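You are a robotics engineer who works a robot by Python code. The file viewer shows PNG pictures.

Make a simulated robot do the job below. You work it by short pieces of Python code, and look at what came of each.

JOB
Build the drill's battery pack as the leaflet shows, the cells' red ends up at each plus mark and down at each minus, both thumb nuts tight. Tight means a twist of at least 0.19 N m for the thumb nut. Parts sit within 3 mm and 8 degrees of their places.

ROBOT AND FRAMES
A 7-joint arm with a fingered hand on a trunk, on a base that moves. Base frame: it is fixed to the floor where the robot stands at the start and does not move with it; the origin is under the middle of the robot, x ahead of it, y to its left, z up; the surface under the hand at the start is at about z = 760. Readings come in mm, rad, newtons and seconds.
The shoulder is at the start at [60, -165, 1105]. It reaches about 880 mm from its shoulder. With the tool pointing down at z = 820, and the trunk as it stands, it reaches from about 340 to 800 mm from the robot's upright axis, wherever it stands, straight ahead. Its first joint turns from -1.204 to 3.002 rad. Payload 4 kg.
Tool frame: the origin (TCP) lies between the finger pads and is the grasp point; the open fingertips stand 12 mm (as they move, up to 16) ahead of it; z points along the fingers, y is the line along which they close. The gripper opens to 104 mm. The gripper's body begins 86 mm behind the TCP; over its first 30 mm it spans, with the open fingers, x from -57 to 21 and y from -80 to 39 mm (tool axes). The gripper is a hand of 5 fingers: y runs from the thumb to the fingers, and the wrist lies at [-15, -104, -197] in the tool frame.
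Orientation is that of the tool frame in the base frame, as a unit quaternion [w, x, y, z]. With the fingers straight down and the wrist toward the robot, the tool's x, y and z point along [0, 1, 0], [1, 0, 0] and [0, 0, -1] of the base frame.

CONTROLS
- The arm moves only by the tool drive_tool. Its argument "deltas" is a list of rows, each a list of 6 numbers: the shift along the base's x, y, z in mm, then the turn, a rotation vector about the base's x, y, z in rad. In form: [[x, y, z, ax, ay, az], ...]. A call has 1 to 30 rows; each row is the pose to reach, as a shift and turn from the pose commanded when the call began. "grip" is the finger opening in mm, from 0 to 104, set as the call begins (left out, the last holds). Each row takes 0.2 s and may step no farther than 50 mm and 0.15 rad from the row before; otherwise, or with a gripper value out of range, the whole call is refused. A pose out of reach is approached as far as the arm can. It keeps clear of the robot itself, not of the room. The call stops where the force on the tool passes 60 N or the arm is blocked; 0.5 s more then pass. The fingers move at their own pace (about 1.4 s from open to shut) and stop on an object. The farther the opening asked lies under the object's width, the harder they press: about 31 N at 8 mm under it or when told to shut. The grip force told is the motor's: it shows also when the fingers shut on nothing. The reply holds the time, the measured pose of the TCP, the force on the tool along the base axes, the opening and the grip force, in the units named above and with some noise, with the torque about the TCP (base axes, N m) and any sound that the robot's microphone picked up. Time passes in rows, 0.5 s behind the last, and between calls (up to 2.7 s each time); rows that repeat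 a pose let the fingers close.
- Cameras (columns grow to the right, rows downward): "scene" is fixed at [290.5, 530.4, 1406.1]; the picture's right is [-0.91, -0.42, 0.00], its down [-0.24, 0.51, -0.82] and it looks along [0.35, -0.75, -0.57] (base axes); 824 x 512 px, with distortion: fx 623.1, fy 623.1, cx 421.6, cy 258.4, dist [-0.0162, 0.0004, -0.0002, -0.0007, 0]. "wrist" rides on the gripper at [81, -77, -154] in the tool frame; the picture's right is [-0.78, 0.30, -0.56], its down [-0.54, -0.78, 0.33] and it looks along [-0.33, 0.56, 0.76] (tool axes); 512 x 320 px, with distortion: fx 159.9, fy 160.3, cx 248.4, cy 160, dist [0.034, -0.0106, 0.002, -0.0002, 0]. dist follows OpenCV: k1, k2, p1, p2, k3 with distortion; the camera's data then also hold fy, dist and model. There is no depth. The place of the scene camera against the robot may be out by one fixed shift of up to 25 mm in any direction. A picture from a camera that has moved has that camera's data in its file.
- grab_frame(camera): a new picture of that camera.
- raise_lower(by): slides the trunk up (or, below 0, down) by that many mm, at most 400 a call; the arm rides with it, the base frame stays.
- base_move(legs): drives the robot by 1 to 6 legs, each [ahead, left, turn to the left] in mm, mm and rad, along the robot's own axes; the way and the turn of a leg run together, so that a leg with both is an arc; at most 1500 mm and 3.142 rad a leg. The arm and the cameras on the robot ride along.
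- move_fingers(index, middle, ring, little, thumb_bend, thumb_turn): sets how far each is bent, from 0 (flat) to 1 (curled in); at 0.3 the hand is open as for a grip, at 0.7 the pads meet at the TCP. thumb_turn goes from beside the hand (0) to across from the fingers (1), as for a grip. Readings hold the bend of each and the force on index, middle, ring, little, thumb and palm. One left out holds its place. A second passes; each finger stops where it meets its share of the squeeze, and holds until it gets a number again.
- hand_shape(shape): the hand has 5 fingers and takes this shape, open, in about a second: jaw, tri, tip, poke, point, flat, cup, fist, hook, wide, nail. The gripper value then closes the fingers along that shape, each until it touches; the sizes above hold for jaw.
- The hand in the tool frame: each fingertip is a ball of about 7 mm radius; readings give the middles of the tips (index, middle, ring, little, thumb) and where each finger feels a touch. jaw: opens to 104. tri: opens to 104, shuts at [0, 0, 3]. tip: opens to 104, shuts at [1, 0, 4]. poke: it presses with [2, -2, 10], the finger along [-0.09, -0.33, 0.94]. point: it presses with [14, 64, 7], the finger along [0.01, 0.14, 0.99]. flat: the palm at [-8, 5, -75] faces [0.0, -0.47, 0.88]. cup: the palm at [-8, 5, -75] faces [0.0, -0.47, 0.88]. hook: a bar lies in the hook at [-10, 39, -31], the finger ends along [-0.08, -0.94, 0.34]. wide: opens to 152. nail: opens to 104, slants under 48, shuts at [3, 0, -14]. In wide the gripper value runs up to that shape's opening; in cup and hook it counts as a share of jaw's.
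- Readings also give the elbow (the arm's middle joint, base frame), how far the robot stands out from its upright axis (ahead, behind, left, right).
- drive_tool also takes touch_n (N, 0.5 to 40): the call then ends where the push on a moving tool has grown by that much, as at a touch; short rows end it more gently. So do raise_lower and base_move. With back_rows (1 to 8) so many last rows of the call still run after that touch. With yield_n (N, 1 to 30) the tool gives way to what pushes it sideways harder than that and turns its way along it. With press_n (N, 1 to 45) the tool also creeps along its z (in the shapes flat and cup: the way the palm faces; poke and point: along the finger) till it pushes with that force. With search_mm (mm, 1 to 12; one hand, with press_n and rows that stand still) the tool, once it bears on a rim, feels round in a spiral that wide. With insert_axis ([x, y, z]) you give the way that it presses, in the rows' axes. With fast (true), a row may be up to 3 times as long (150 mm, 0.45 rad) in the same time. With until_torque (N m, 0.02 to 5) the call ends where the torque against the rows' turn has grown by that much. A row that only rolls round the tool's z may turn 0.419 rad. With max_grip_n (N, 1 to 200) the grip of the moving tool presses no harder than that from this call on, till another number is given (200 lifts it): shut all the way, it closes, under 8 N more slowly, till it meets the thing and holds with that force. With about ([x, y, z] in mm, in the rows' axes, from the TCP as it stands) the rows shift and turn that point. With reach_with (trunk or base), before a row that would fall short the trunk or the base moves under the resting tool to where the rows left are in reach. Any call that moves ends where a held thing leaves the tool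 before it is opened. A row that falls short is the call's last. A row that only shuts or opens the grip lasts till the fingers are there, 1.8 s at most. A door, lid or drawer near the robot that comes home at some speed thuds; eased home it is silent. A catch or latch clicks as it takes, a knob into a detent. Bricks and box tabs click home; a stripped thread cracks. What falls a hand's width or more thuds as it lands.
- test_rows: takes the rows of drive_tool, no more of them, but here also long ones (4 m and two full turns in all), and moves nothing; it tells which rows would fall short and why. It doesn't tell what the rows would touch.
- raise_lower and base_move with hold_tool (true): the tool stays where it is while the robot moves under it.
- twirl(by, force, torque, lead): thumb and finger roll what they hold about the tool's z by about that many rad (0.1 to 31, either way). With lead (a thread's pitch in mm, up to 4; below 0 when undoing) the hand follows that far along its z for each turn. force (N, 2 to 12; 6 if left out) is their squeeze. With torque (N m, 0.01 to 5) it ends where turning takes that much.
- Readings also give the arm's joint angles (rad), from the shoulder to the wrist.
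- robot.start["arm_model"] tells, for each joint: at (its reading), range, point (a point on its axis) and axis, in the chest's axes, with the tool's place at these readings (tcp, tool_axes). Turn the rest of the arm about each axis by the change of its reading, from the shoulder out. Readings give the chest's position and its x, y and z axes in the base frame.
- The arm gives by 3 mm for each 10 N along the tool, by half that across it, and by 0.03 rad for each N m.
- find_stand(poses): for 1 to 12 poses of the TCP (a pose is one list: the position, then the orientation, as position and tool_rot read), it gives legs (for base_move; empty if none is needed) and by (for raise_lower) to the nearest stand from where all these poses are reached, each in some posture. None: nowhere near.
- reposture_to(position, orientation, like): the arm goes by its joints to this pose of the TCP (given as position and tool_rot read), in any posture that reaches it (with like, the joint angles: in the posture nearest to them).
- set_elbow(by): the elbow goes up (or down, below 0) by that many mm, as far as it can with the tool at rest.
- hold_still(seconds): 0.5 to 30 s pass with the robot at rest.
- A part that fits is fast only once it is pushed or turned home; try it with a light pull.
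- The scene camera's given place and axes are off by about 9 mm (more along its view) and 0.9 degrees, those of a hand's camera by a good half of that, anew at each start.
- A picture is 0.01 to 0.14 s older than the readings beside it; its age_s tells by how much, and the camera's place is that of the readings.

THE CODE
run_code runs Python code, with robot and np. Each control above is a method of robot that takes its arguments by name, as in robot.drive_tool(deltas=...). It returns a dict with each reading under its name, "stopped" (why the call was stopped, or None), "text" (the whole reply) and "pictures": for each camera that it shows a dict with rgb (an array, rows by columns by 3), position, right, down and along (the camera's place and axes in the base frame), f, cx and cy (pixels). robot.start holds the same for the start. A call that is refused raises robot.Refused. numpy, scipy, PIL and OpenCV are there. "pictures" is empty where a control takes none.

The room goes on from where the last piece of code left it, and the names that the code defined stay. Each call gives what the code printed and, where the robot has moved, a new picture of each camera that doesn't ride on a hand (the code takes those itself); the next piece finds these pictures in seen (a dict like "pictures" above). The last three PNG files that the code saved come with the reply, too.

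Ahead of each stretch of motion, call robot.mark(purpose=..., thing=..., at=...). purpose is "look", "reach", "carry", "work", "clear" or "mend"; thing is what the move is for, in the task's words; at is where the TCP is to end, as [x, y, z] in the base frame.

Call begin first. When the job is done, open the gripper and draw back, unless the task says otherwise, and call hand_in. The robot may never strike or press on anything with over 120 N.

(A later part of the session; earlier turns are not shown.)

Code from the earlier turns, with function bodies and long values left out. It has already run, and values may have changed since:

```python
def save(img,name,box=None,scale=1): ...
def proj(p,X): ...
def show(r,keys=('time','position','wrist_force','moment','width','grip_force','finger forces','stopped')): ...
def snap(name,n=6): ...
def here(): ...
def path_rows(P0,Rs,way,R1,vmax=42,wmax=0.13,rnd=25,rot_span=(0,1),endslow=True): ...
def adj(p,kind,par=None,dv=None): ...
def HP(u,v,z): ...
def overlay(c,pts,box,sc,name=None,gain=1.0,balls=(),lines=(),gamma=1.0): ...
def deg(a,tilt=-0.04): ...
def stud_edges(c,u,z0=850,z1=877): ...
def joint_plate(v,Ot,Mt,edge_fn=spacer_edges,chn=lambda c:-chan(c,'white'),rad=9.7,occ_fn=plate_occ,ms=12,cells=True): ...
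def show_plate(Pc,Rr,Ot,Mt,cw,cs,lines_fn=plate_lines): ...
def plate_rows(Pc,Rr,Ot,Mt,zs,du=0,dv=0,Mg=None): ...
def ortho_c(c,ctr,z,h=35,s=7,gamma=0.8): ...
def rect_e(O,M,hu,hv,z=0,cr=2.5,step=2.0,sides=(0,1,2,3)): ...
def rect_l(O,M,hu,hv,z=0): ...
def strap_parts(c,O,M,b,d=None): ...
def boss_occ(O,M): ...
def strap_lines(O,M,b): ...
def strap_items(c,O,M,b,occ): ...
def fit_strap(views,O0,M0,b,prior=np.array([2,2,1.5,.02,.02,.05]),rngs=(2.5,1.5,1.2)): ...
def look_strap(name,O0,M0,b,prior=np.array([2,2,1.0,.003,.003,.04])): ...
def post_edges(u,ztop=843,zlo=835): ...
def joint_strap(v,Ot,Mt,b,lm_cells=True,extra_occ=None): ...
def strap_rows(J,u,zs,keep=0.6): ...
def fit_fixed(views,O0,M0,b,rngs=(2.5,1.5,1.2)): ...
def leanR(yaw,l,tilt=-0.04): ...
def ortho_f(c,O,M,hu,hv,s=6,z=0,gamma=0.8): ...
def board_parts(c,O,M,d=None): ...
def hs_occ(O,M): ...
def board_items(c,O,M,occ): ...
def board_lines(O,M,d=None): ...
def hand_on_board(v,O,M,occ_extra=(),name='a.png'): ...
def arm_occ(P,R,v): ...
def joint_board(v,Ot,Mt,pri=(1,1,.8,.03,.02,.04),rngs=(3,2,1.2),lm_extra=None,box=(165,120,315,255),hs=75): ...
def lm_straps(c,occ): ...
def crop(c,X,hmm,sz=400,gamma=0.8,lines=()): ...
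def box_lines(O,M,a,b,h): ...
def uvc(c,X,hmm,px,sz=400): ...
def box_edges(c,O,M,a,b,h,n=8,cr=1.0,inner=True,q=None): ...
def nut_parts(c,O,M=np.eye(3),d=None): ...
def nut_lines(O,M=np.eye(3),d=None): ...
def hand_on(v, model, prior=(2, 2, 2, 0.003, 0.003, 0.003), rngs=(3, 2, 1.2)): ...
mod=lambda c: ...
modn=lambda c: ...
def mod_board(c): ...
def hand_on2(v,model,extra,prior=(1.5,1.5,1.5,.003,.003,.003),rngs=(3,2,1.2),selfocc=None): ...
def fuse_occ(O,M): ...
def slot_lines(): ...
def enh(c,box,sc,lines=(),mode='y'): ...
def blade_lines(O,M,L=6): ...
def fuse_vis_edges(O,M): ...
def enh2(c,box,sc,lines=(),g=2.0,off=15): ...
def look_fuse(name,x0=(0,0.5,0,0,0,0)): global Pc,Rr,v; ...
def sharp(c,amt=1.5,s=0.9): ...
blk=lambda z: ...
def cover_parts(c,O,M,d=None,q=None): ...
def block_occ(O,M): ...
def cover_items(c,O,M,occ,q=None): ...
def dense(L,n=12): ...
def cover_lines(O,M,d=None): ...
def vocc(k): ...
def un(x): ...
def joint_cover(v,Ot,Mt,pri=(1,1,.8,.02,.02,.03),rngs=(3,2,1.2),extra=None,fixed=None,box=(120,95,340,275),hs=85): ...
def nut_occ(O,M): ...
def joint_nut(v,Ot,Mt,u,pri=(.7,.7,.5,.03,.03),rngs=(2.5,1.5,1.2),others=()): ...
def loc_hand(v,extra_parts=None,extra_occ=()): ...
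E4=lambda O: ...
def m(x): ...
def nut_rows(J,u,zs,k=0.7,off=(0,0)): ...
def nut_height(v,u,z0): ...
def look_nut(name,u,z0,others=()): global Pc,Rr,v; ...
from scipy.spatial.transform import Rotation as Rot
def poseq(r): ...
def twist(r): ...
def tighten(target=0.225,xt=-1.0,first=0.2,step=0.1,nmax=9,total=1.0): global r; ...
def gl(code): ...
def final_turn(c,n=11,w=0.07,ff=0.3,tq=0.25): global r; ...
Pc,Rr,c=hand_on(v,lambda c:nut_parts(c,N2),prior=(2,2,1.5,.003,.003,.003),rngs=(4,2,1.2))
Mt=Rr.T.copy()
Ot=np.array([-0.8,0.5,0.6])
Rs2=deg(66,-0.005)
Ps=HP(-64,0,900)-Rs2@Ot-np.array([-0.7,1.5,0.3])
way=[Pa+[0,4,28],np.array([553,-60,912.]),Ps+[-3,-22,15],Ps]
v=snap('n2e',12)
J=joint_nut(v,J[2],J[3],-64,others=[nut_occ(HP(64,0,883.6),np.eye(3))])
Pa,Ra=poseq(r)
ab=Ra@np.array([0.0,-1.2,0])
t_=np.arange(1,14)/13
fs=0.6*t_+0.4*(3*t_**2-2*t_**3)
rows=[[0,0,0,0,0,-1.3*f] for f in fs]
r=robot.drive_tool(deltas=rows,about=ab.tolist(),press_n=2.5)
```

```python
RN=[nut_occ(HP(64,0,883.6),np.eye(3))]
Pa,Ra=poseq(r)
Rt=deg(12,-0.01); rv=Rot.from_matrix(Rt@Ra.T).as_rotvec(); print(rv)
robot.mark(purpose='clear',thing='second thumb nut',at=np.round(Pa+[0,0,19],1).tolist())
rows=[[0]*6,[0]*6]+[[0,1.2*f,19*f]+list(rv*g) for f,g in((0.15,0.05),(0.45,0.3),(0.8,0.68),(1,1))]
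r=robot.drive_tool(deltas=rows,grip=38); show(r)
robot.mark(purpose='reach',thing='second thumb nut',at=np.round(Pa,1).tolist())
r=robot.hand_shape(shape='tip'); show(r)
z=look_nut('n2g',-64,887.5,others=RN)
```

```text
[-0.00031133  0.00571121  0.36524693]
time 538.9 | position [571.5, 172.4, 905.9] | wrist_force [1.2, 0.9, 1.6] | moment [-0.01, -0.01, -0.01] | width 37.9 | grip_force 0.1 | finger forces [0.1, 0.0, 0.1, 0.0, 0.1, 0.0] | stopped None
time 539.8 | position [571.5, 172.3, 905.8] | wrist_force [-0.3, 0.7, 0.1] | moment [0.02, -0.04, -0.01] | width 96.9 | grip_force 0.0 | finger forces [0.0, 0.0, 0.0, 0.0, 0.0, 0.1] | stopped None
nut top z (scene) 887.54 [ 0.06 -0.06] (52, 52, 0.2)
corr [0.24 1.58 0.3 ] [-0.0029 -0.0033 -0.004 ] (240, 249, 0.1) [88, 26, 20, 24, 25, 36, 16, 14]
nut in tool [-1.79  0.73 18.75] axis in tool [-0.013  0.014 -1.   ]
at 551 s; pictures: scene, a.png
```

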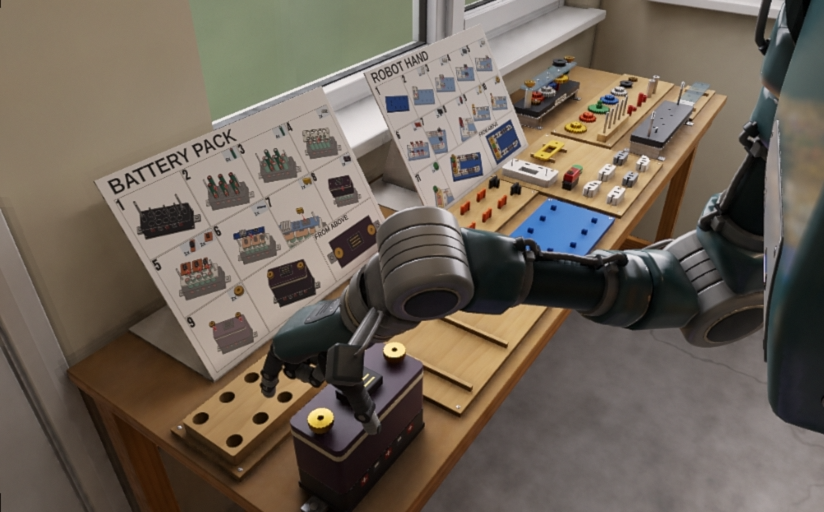

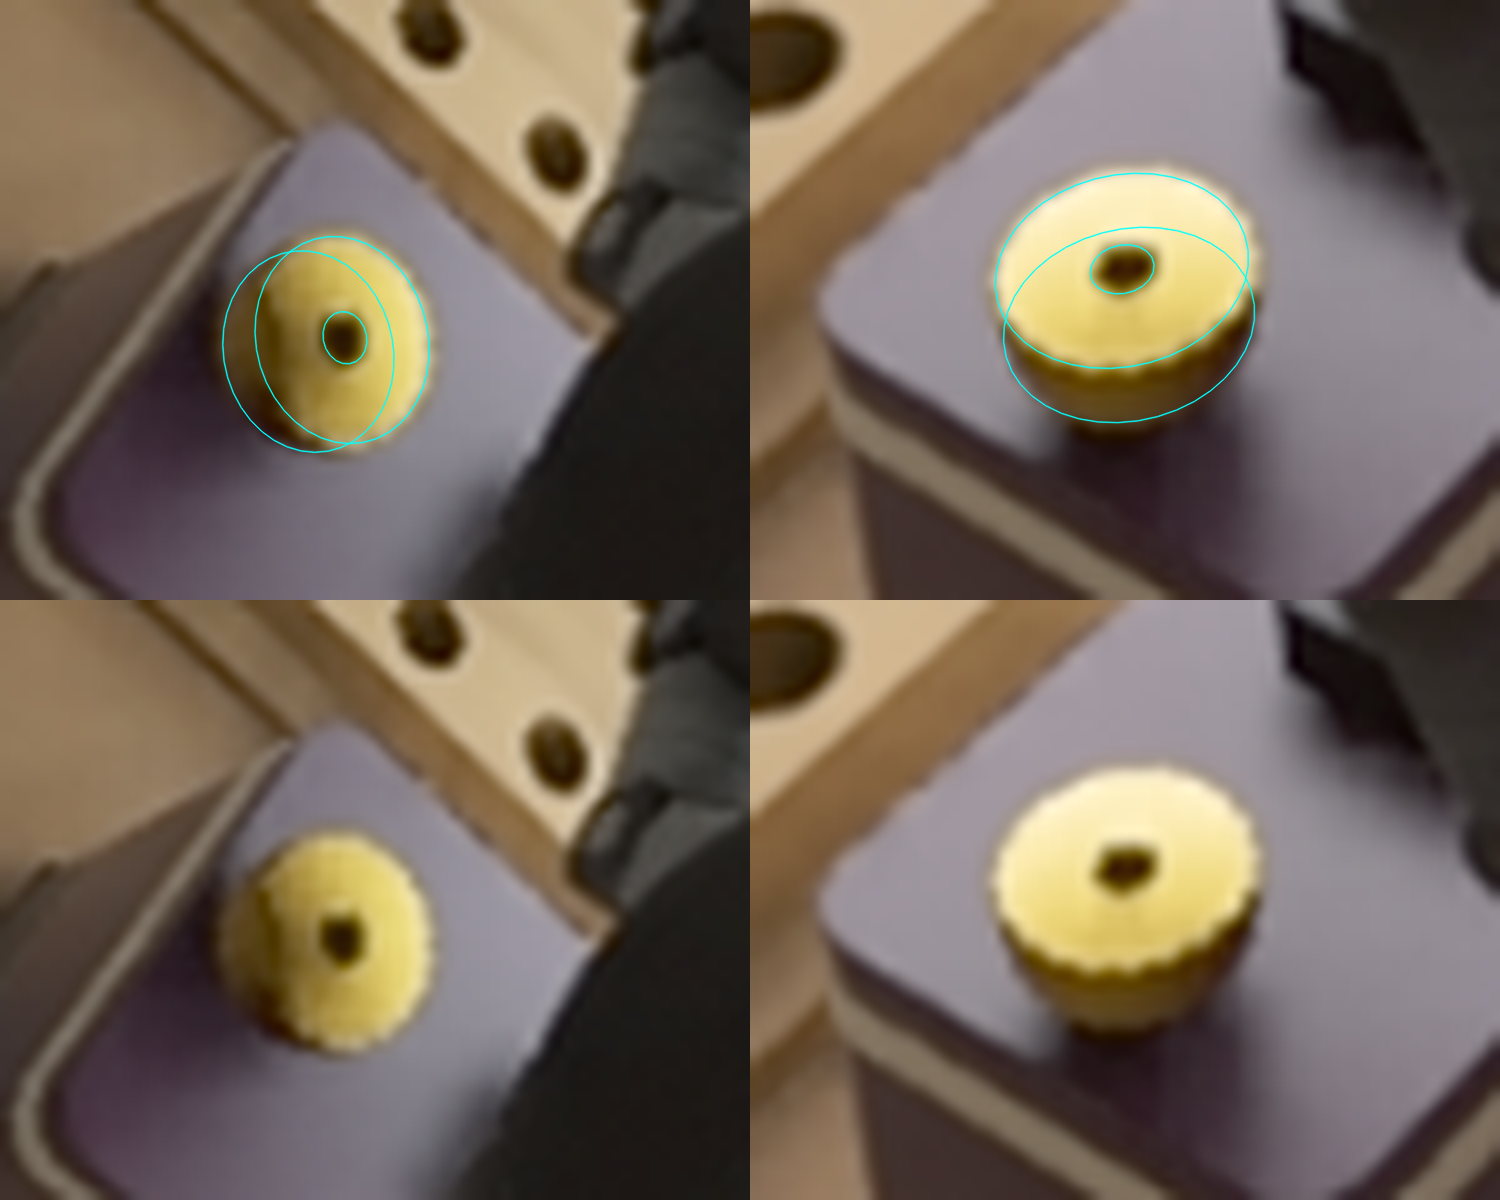

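```python
d=Rr@(Rr.T@(HP(-64,0,887.5)-Pc)-np.array([-0.2,0.2,1.2])); print(d)
rows=[list(np.r_[d[:2]*min(1,f*1.8),d[2]*f])+[0,0,0] for f in(0.15,0.35,0.55,0.75,0.9,1,1)]
r=robot.drive_tool(deltas=rows,grip=33,touch_n=3); show(r); print([r['fingertips'][i] for i in(0,1,4)])
z=look_nut('n2h',-64,887.5,others=RN)
```

```text
[  0.84509876  -1.78608822 -17.55663036]
time 555.3 | position [572.3, 168.7, 888.7] | wrist_force [0.4, 0.2, -0.6] | moment [0.01, -0.01, 0.0] | width 34.8 | grip_force 0.0 | finger forces [0.0, 0.0, 0.0, 0.0, 0.1, 0.0] | stopped None
[[0.5, 23.4, 2.8], [-9.3, -4.4, -47.5], [0.3, -24.3, 3.1]]
nut top z (scene) 887.18 [ 0.01 -0.01] (24, 25, 0.31)
corr [-0.38  0.23  1.77] [-0.0038 -0.0049 -0.002 ] (250, 262, 0.17) [72, 32, 19, 7, 34, 34, 36, 16, 12]
nut in tool [ 0.55 -0.26  0.95] axis in tool [-0.014  0.015 -1.   ]
at 555 s; pictures: scene, a.png
```

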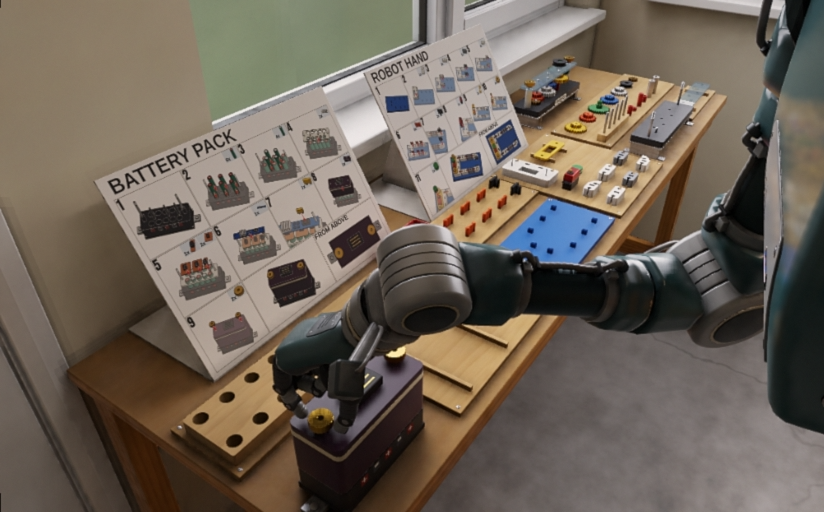

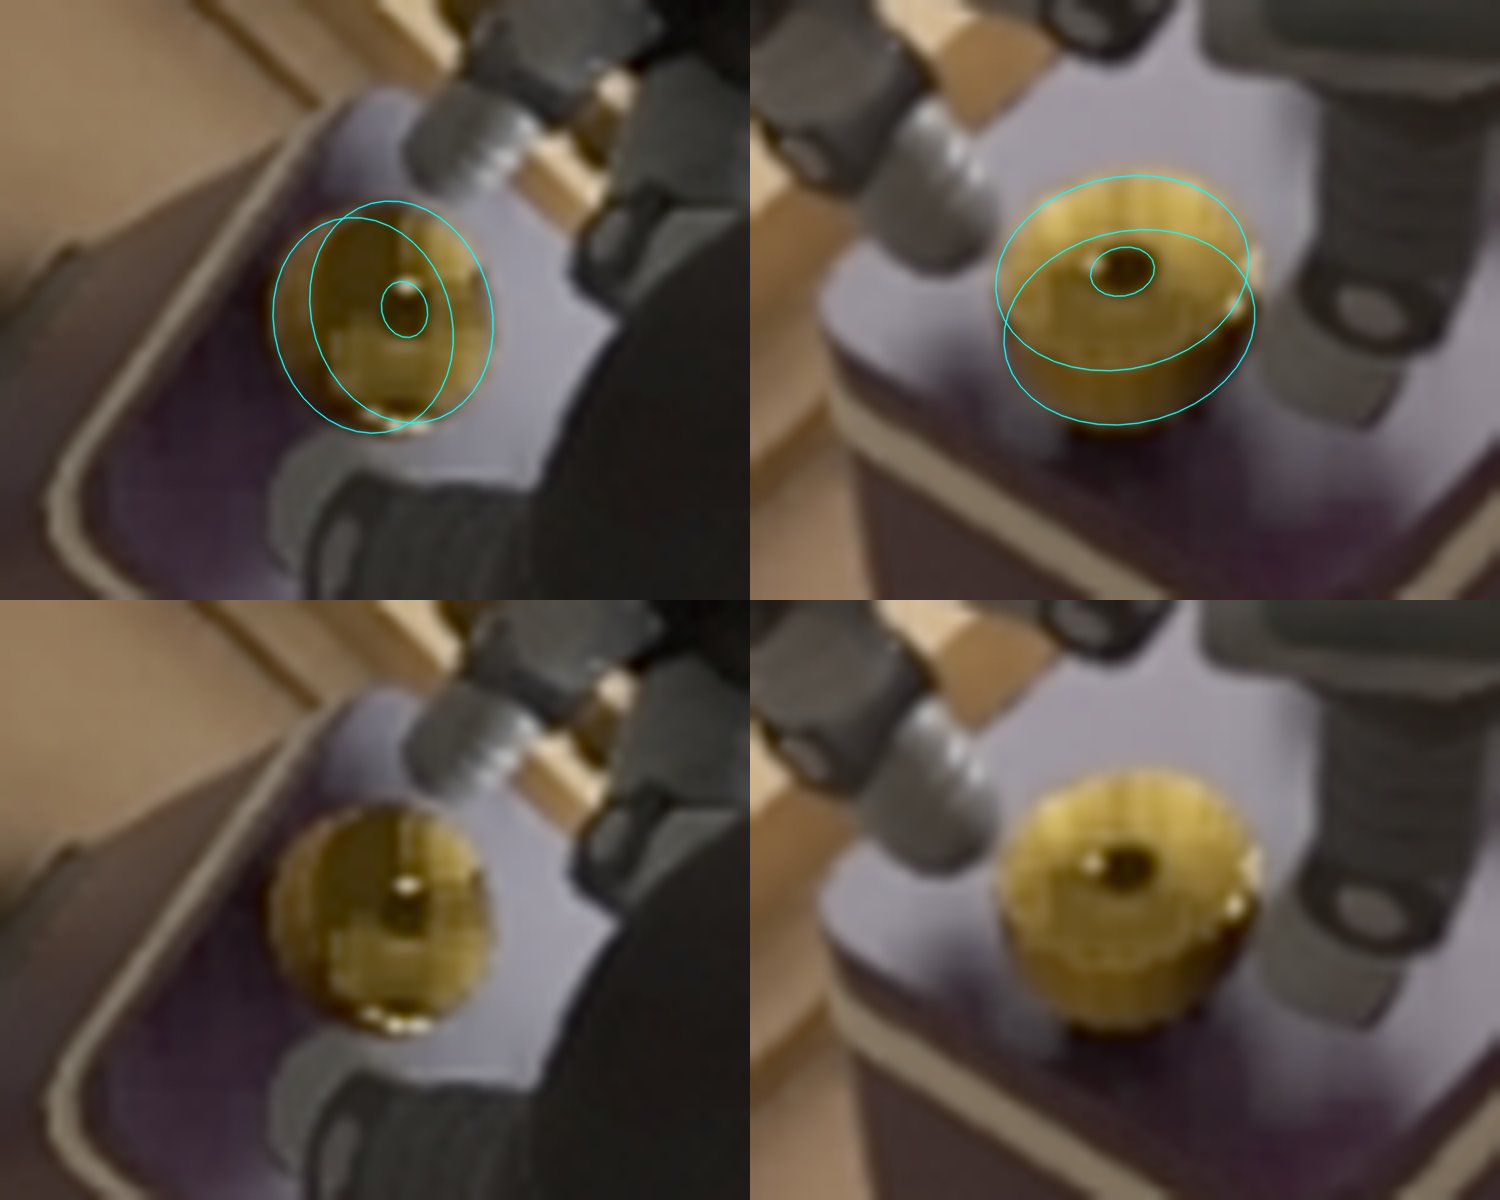

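```python
robot.mark(purpose='work',thing='second thumb nut',at=np.round(poseq(r)[0]-[0,0,3.7],1).tolist())
r=robot.twirl(by=19,force=6,lead=1.2); print(r['text'])
z=look_nut('n2i',-64,884.5,others=RN)
```

```text
time: 609.9
position: [571.8, 169.3, 885.6]
tool_rot: [0.007, 0.69, 0.724, 0.0]
wrist_force: [-0.3, -1.1, 0.2]
mean force: [0.39, -0.49, 0.4]
moment: [-0.01, -0.04, 0.0]
width: 29.7
grip_force: 0.0
shape: tip
bend: [0.6, 0.95, 0.97, 0.98, 0.59, 1.0]
finger forces: [0.0, 0.0, 0.0, 0.0, 0.0, 0.0]
fingertips: [[7.0, 19.3, 4.2], [-7.8, -3.2, -51.2], [-25.0, -5.3, -58.2], [-37.4, -7.1, -63.9], [-6.8, -21.9, 2.6]]
joint angles: [0.017, 0.347, -0.628, 2.059, -0.117, -1.342, 0.679]
elbow: [233.9, -54.2, 1012.1]
trunk travel left (down, up): [-830.0, 80.0]
robot x, y, heading: [148.9, 211.7, -0.003]
stands out: [469.0, 240.0, 240.0, 345.0]
chest position: [149.7, 210.6, 1334.4]
chest axes: [[1.0, 0.0014, -0.0012], [-0.0014, 1.0, 0.0017], [0.0012, -0.0017, 1.0]]
fingers rolled: 19.007
strokes: 26
nut top z (scene) 883.45 [ 0.02 -0.02] (31, 32, 0.26)
corr [ 1.19  0.6  -1.78] [-0.0063  0.0006  0.0005] (222, 248, 0.15) [56, 34, 17, 7, 34, 34, 36, 16, 14]
nut in tool [ 1.79 -2.46  0.04] axis in tool [-0.015  0.01  -1.   ]
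at 610 s; pictures: scene, a.png
```

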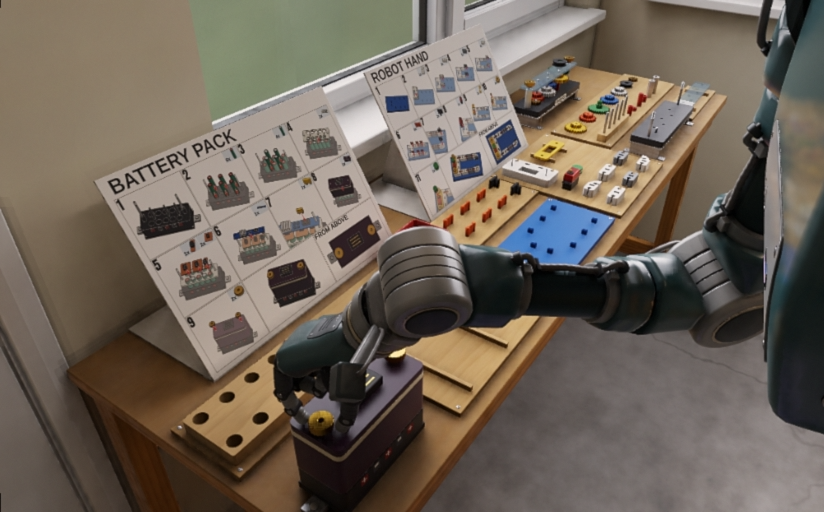

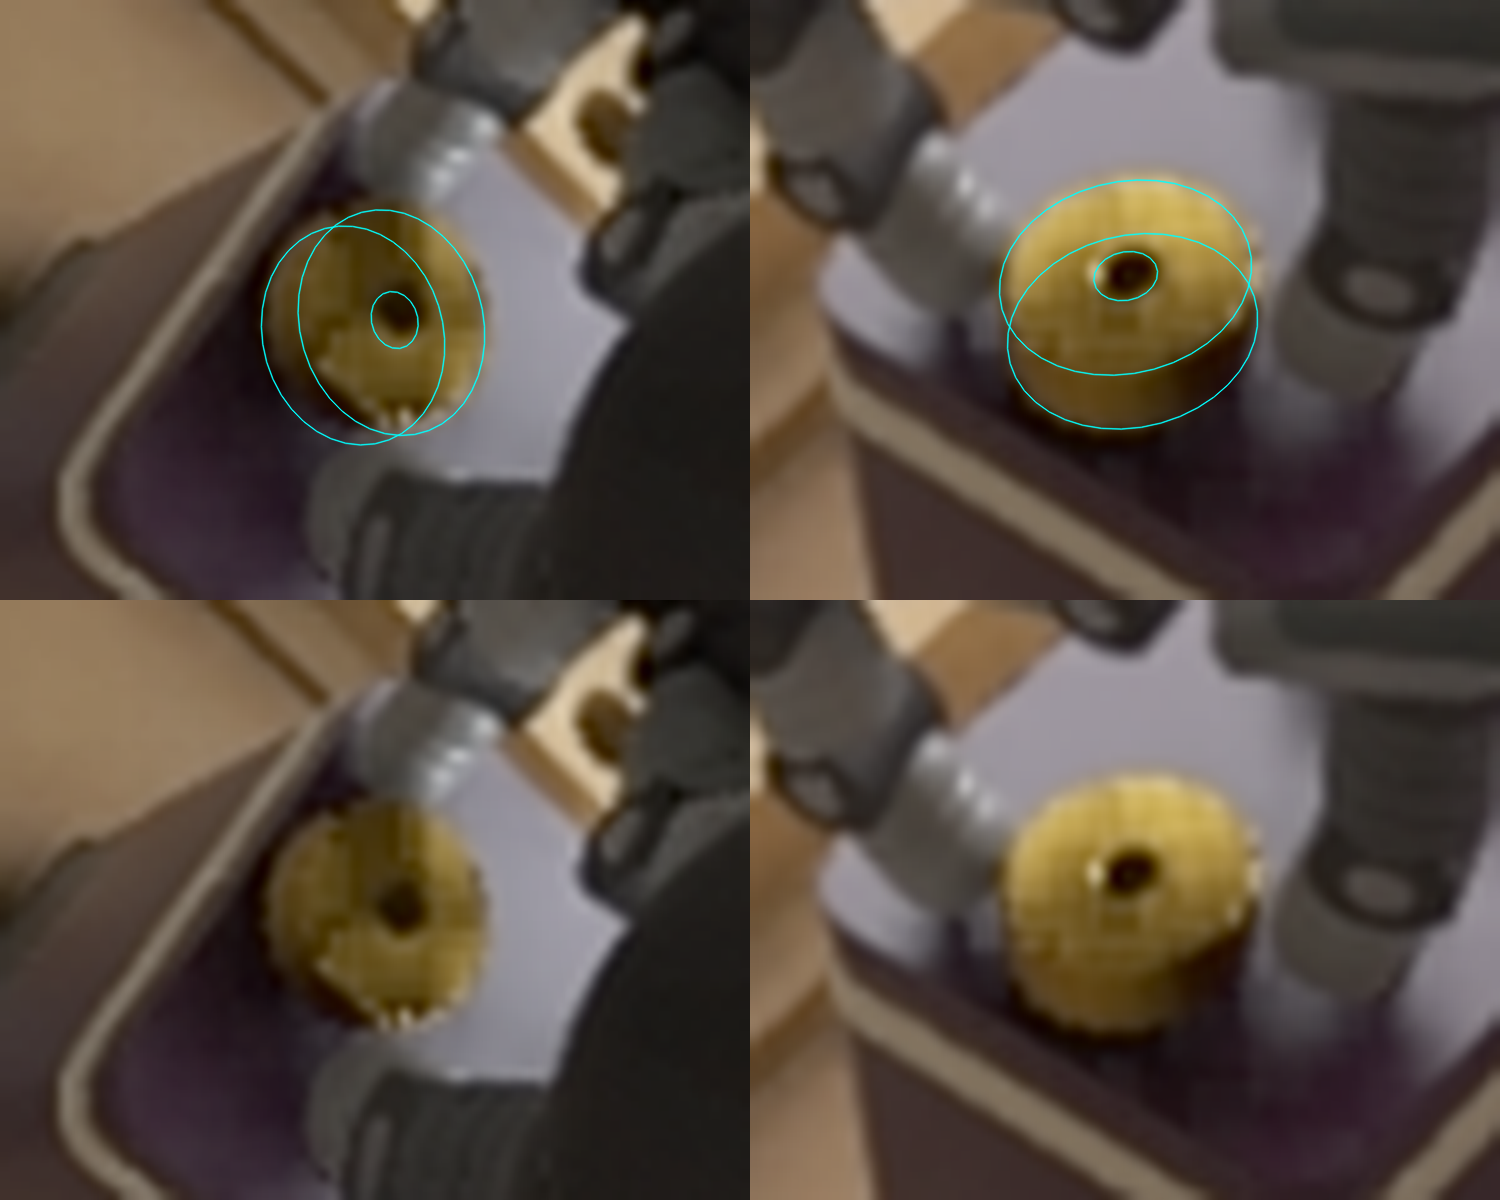

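```python
r=robot.twirl(by=3.5,force=6,lead=0.3); print(r['text'])
z=look_nut('n2j',-64,883.6,others=RN)
```

```text
time: 641.5
position: [566.3, 182.0, 881.7]
tool_rot: [0.014, 0.764, 0.645, 0.002]
wrist_force: [2.5, -0.7, 8.0]
mean force: [1.82, 1.98, 7.02]
moment: [-0.02, -0.28, -0.03]
width: 45.9
grip_force: 0.1
shape: tip
bend: [0.52, 0.93, 0.95, 0.96, 0.51, 1.0]
finger forces: [7.8, 0.0, 0.0, 0.0, 0.0, 0.0]
fingertips: [[-0.9, 29.9, 4.1], [-8.8, -2.9, -46.9], [-24.8, -6.5, -56.2], [-36.5, -7.8, -61.2], [-0.6, -32.3, 2.8]]
touch: [[2.6, 32.1, 11.8], -, -, -, -]
joint angles: [-0.056, 0.157, -0.593, 2.023, -0.379, -1.414, 0.759]
elbow: [205.7, 6.2, 997.3]
trunk travel left (down, up): [-830.0, 80.0]
robot x, y, heading: [149.0, 211.7, -0.003]
stands out: [471.0, 240.0, 240.0, 277.0]
chest position: [150.6, 213.6, 1335.2]
chest axes: [[1.0, 0.0018, -0.0007], [-0.0018, 1.0, 0.0013], [0.0007, -0.0013, 1.0]]
fingers rolled: 3.491
strokes: 4
Traceback (most recent call last):
  File "code212", line 2, in <module>
    z=look_nut('n2j',-64,883.6,others=RN)
  File "code179", line 15, in look_nut
    v=snap(name,12); z=nut_height(v,u,z0); O=HP(u,0,z)
                       ~~~~~~~~~~^^^^^^^^
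  File "code179", line 11, in nut_height
    x,i=efit(lambda x:[(cs,ch,*[e[k] for e in p_],5) for p_,k in zip(nut_parts(cs,O+Mh@x)[:2],it) if k.any()],np.zeros(3),np.array([.05,.05,3]),(2,1.5,1.2))
        ~~~~^^^^^^^^^^^^^^^^^^^^^^^^^^^^^^^^^^^^^^^^^^^^^^^^^^^^^^^^^^^^^^^^^^^^^^^^^^^^^^^^^^^^^^^^^^^^^^^^^^^^^^^^^^^^^^^^^^^^^^^^^^^^^^^^^^^^^^^^^^^^^^^^
ValueError: need at least one array to concatenate
at 641 s; pictures: scene
```

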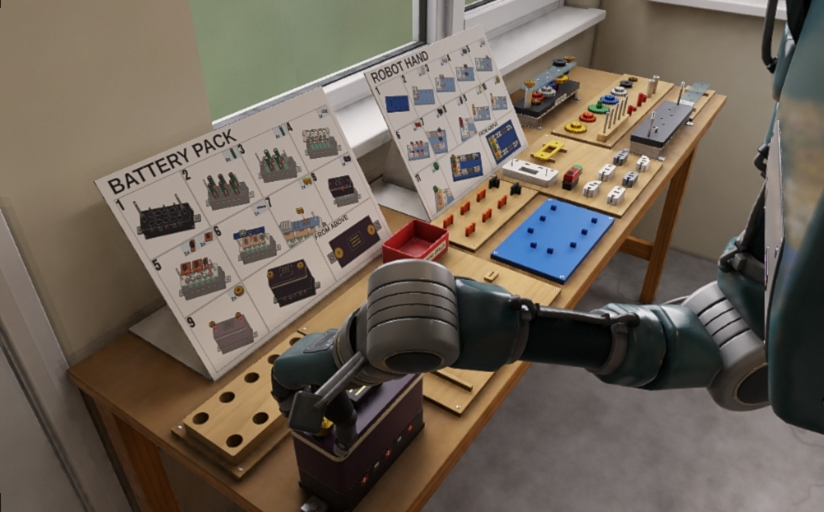

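```python
cw=adj(v['w'],'w'); cs=adj(v['s'],'s'); q=proj(cs,HP(-64,0,878))[0].astype(int)
O=HP(-64,0,883.6)
Pc,Rr,c=loc_hand(v,lambda c:nut_parts(c,O),[nut_occ(O,np.eye(3))]+RN); print('nut in tool',np.round(Rr.T@(O-Pc),2),Pc)
save(np.hstack([overlay(c,[],(170,130,320,250),5,lines=nut_lines(O),gamma=0.65),overlay(cs,[],(q[0]-75,q[1]-60,q[0]+75,q[1]+60),5,lines=[],gamma=0.65)]),'a.png')
print([k for k in r.keys()], r['stopped'])
```

```text
corr [-0.13  1.54  0.55] [ 0.0002 -0.0039 -0.003 ] (204, 209, 0.17) [92, 16, 16, 21, 21, 25, 12, 6]
nut in tool [-12.5    6.44  -0.56] [567.76829443 186.39311747 882.66681805]
['stopped', 'text', 'time', 'position', 'tool_rot', 'wrist_force', 'mean force', 'moment', 'width', 'grip_force', 'shape', 'bend', 'finger forces', 'fingertips', 'touch', 'joint angles', 'elbow', 'trunk travel left (down, up)', 'robot x, y, heading', 'stands out', 'chest position', 'chest axes', 'fingers rolled', 'strokes', 'pictures'] None
at 641 s; pictures: a.png
```

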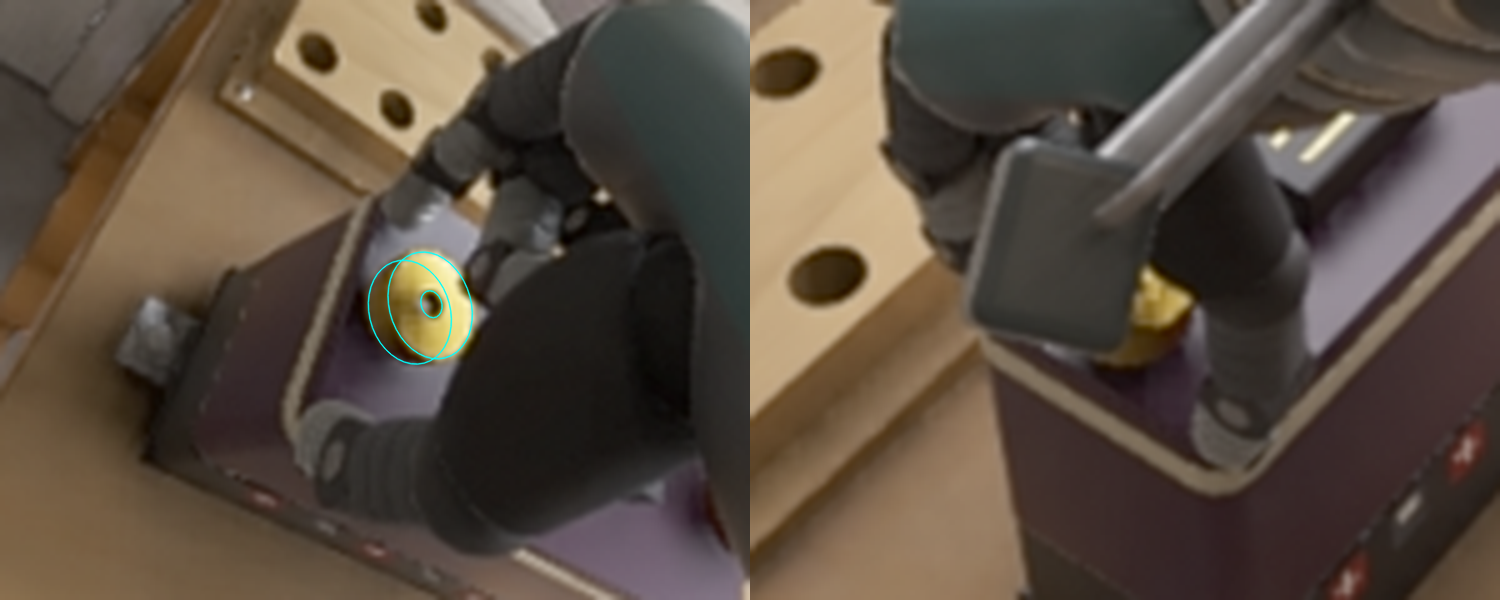

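```python
Pa,Ra=here()
Rn=deg(22,-0.012)
Pn=HP(-64,0,883.6)-Rn@np.array([-3.3,0.6,0])+[0,0,21]
d=Pn-Pc; rv=Rot.from_matrix(Rn@Rr.T).as_rotvec(); print(d,rv)
assert abs(rv[2])<0.6
robot.mark(purpose='clear',thing='second thumb nut',at=np.round(Pa+d,1).tolist())
rows=[list(np.r_[d[:2]*g,(d[2]+2)*f])+list(rv*g) for f,g in((0.2,0),(0.55,0.03),(0.85,0.3),(1,0.7),(1,1))]
r=robot.drive_tool(deltas=rows); show(r)
robot.mark(purpose='reach',thing='second thumb nut',at=np.round(Pa+d-[0,0,19],1).tolist())
r=robot.hand_shape(shape='tri'); show(r)
v=snap('n2k',2); O=HP(-64,0,883.6)
Pc,Rr,c=loc_hand(v,lambda c:nut_parts(c,O),[nut_occ(O,np.eye(3))]+RN); print('nut in tool',np.round(Rr.T@(O-Pc),2),Pc)
print(nut_height(v,-64,883.6))
cs=adj(v['s'],'s'); q=proj(cs,O-[0,0,6])[0].astype(int)
save(np.vstack([np.hstack([overlay(c,[],(205,160,280,220),10,lines=l,gamma=0.65),overlay(cs,[],(q[0]-37,q[1]-30,q[0]+38,q[1]+30),10,lines=l,gamma=0.65)]) for l in(nut_lines(O),[])]),'a.png')
```

```text
[  2.92139059 -10.30061449  21.92598212] [0.01561275 0.01565244 0.38844754]
Traceback (most recent call last):
  File "code214", line 8, in <module>
    r=robot.drive_tool(deltas=rows); show(r)
Refused: row 4 steps farther than a row can; nothing moved
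at 641 s; pictures: scene
```

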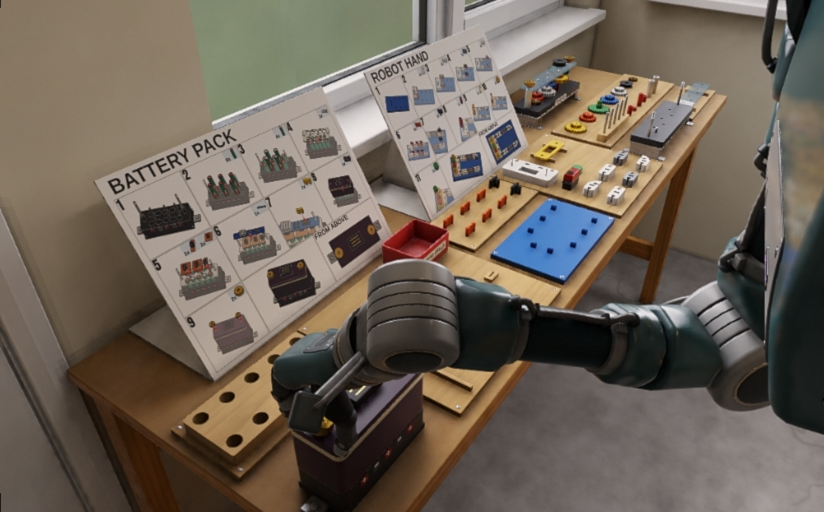

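```python
robot.mark(purpose='clear',thing='second thumb nut',at=np.round(Pa+d,1).tolist())
rows=[list(np.r_[d[:2]*g,(d[2]+2)*f])+list(rv*g) for f,g in((0.2,0),(0.55,0.03),(0.85,0.25),(1,0.55),(1,0.83),(1,1))]
r=robot.drive_tool(deltas=rows); show(r)
robot.mark(purpose='reach',thing='second thumb nut',at=np.round(Pa+d-[0,0,19],1).tolist())
r=robot.hand_shape(shape='tri'); show(r)
v=snap('n2k',2); O=HP(-64,0,883.6)
Pc,Rr,c=loc_hand(v,lambda c:nut_parts(c,O),[nut_occ(O,np.eye(3))]+RN); print('nut in tool',np.round(Rr.T@(O-Pc),2),Pc)
cs=adj(v['s'],'s'); q=proj(cs,O-[0,0,6])[0].astype(int)
save(np.vstack([np.hstack([overlay(c,[],(205,160,280,220),10,lines=l,gamma=0.65),overlay(cs,[],(q[0]-37,q[1]-30,q[0]+38,q[1]+30),10,lines=l,gamma=0.65)]) for l in(nut_lines(O),[])]),'a.png')
print(nut_height(v,-64,883.6))
```

```text
time 643.2 | position [572.0, 172.2, 907.0] | wrist_force [1.6, -0.4, -0.9] | moment [-0.02, 0.0, 0.01] | width 47.5 | grip_force 0.1 | finger forces [0.0, 0.1, 0.1, 0.0, 0.0, 0.0] | stopped None
time 644.1 | position [572.0, 172.0, 906.7] | wrist_force [0.0, 0.1, -0.3] | moment [-0.04, 0.01, -0.02] | width 103.3 | grip_force 0.1 | finger forces [0.0, 0.1, 0.1, 0.0, 0.0, 0.0] | stopped None
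corr [-0.94  1.97 -0.45] [-0.0034 -0.005  -0.0025] (230, 235, 0.13) [80, 34, 21, 26, 27, 33, 14]
nut in tool [-2.99  0.75 22.91] [570.36023355 175.82642647 906.48740782]
nut top z (scene) 883.71 [ 0.06 -0.05] (52, 52, 0.27)
883.7093553861405
at 644 s; pictures: scene, a.png
```

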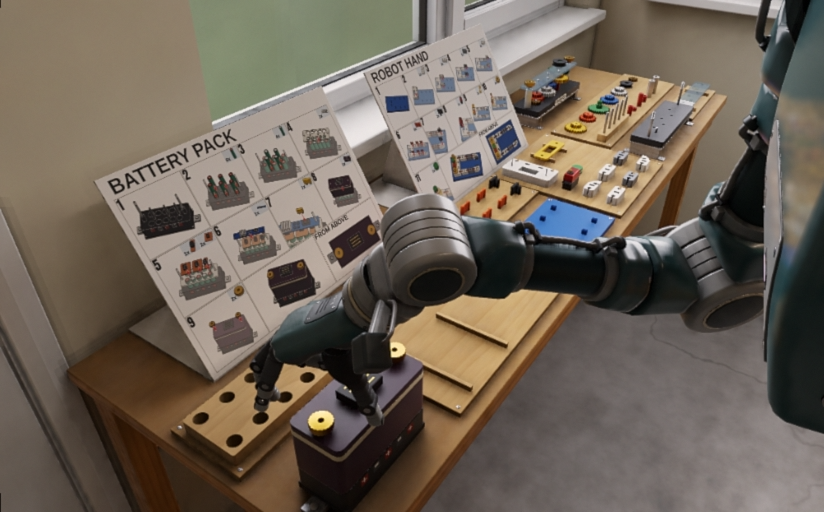

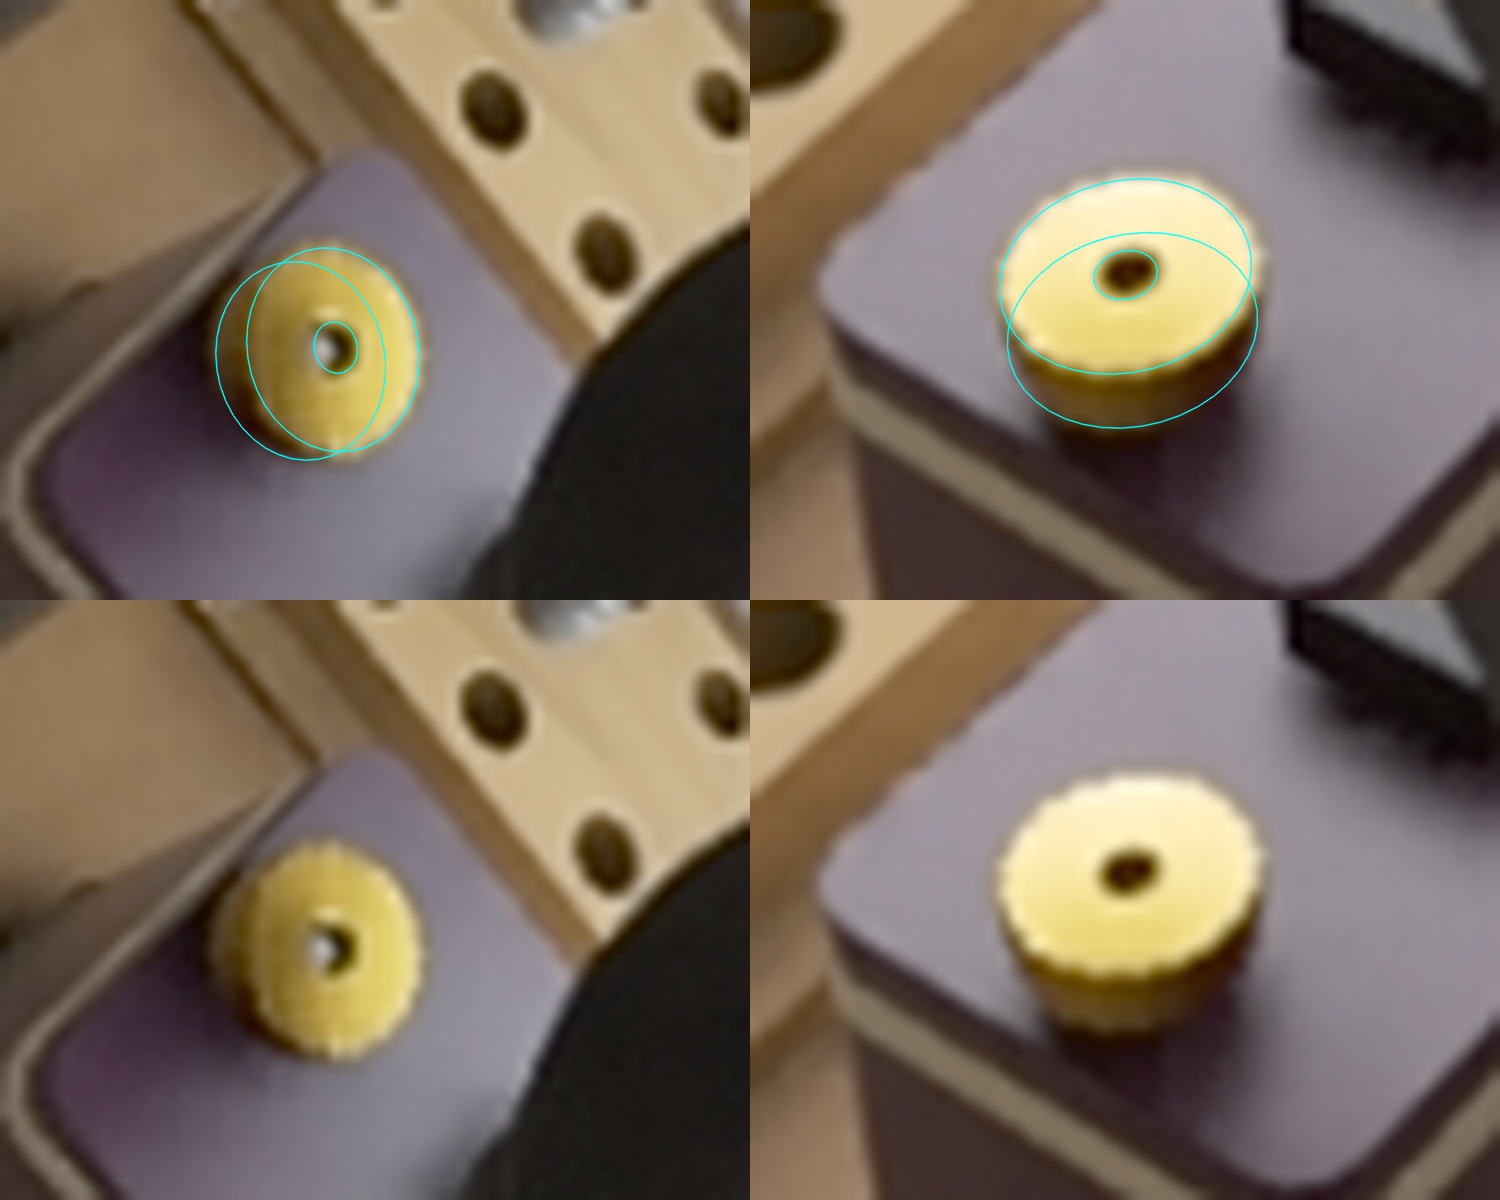

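```python
d=Rr@(Rr.T@(HP(-64,0,883.7)-Pc)-np.array([-3.5,0.5,1.9])); print(d)
rows=[list(np.r_[d[:2]*min(1,f*1.8),d[2]*f])+[0,0,0] for f in(0.15,0.35,0.55,0.75,0.9,1,1)]
r=robot.drive_tool(deltas=rows,grip=37,touch_n=3); show(r); print([r['fingertips'][i] for i in(0,1,4)], r["joints allow a turn about the tool's z of"])
v=snap('n2l',6); O=HP(-64,0,883.7)
Pc,Rr,c=loc_hand(v,lambda c:nut_parts(c,O),[nut_occ(O,np.eye(3))]+RN); cv=Rr.T@(O-Pc); print('nut in tool',np.round(cv,2),Pc,np.round(Rr[2],3))
cs=adj(v['s'],'s'); q=proj(cs,O-[0,0,6])[0].astype(int)
save(np.vstack([np.hstack([overlay(c,[],(205,160,280,220),10,lines=l,gamma=0.65),overlay(cs,[],(q[0]-37,q[1]-30,q[0]+38,q[1]+30),10,lines=l,gamma=0.65)]) for l in(nut_lines(O),[])]),'a.png')
```

```text
[  0.37072145   0.49130992 -20.91053945]
time 646.0 | position [570.2, 173.1, 886.2] | wrist_force [0.6, 0.6, 0.2] | moment [-0.05, 0.0, 0.03] | width 35.2 | grip_force 0.0 | finger forces [0.0, 0.0, 0.0, 0.0, 0.1, 0.0] | stopped None
[[9.9, 23.4, 2.5], [-9.3, 24.1, 3.7], [1.1, -22.3, 1.5]] [1.222, -4.189]
corr [-0.98  1.21  0.44] [-0.0017 -0.0056 -0.001 ] (210, 215, 0.17) [36, 38, 17, 15, 33, 33, 28, 13, 2]
nut in tool [-3.47  0.99  1.63] [570.25959791 176.17445896 885.30316567] [-0.004  0.012 -1.   ]
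at 646 s; pictures: scene, a.png
```

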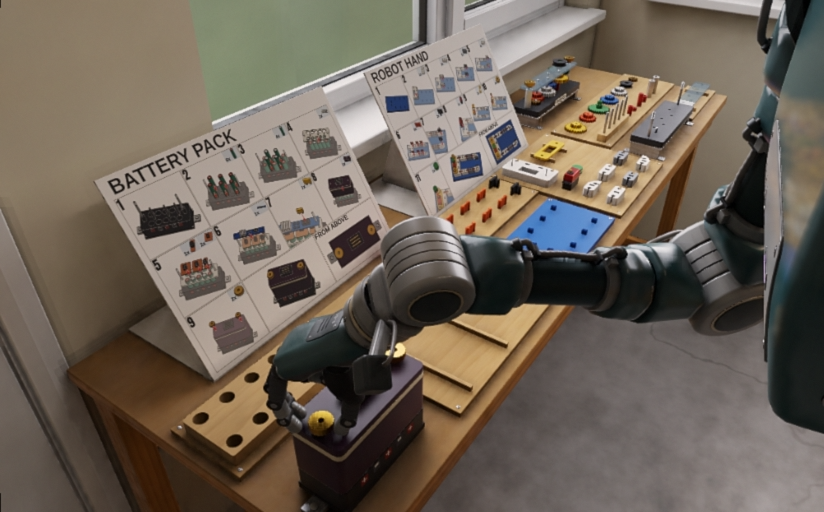

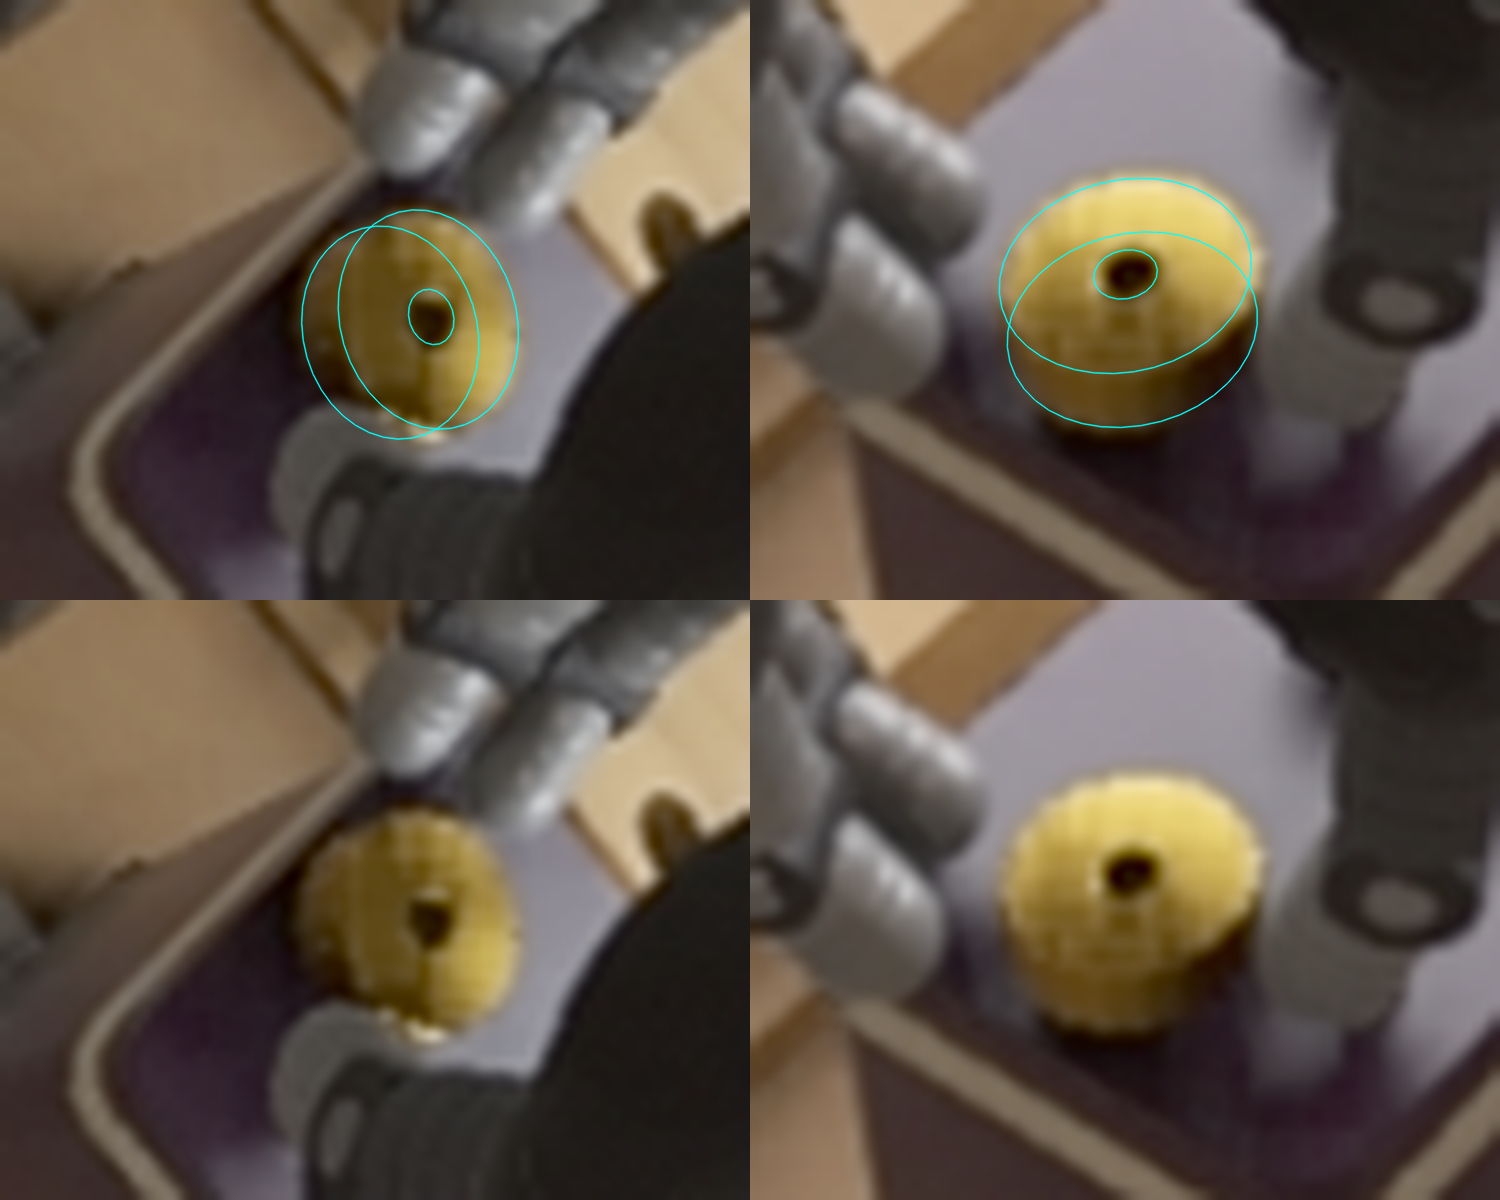

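```python
Pa,Ra=poseq(r); NUTraw=Pa+Ra@np.array([cv[0]+1.2,cv[1]-1.5,0])
robot.mark(purpose='work',thing='second thumb nut',at=np.round(Pa,1).tolist())
r=robot.drive_tool(deltas=[[0]*6]*8,grip=0,max_grip_n=26)
Mn,c,F=twist(r)
if abs(F[0])<12 and -5.5<c[0]<0.5:
    r1=final_turn(c,n=16,tq=0.25)
```

```text
t 648.4 twist -0.011 Mz -0.02 F tool [ 1.  -3.2  0.3] nut(arm) [-2. -1.] nut(touch) [-2.9  0.1] ff [9.8, 11.7, 24.3] 
   tips [[9.0, 10.7, 2.5], [-10.3, 16.3, 4.2], [-0.3, -16.1, 3.3]] touch [[6.5, 8.4, 2.6], [-6.7, 11.9, 2.9], [-0.1, -11.8, 2.9]] | None []
t 653.1 twist 0.109 Mz 0.16 F tool [ 1.6 10.3 -0. ] nut(arm) [-6.  -6.9] nut(touch) [-6.  -6.9] ff [0.0, 11.6, 0.0] 
   tips [[14.3, 5.7, 3.7], [-15.8, 8.2, 3.8], [12.3, 3.0, -2.0]] touch [None, [-12.4, 5.1, 3.2], None] | None []
turned -1.1119507600858844
t 655.9 twist 0.034 Mz 0.03 F tool [-0.1 -0.6  0.2] nut(arm) [-6.7 -0.9] nut(touch) [-6.7 -0.9] ff [0.0, 0.1, 0.0] 
   tips [[8.9, 27.2, 4.5], [-7.4, 27.0, 4.2], [0.0, -28.2, 3.1]] touch [None, None, None] | None []
at 656 s; pictures: scene
```

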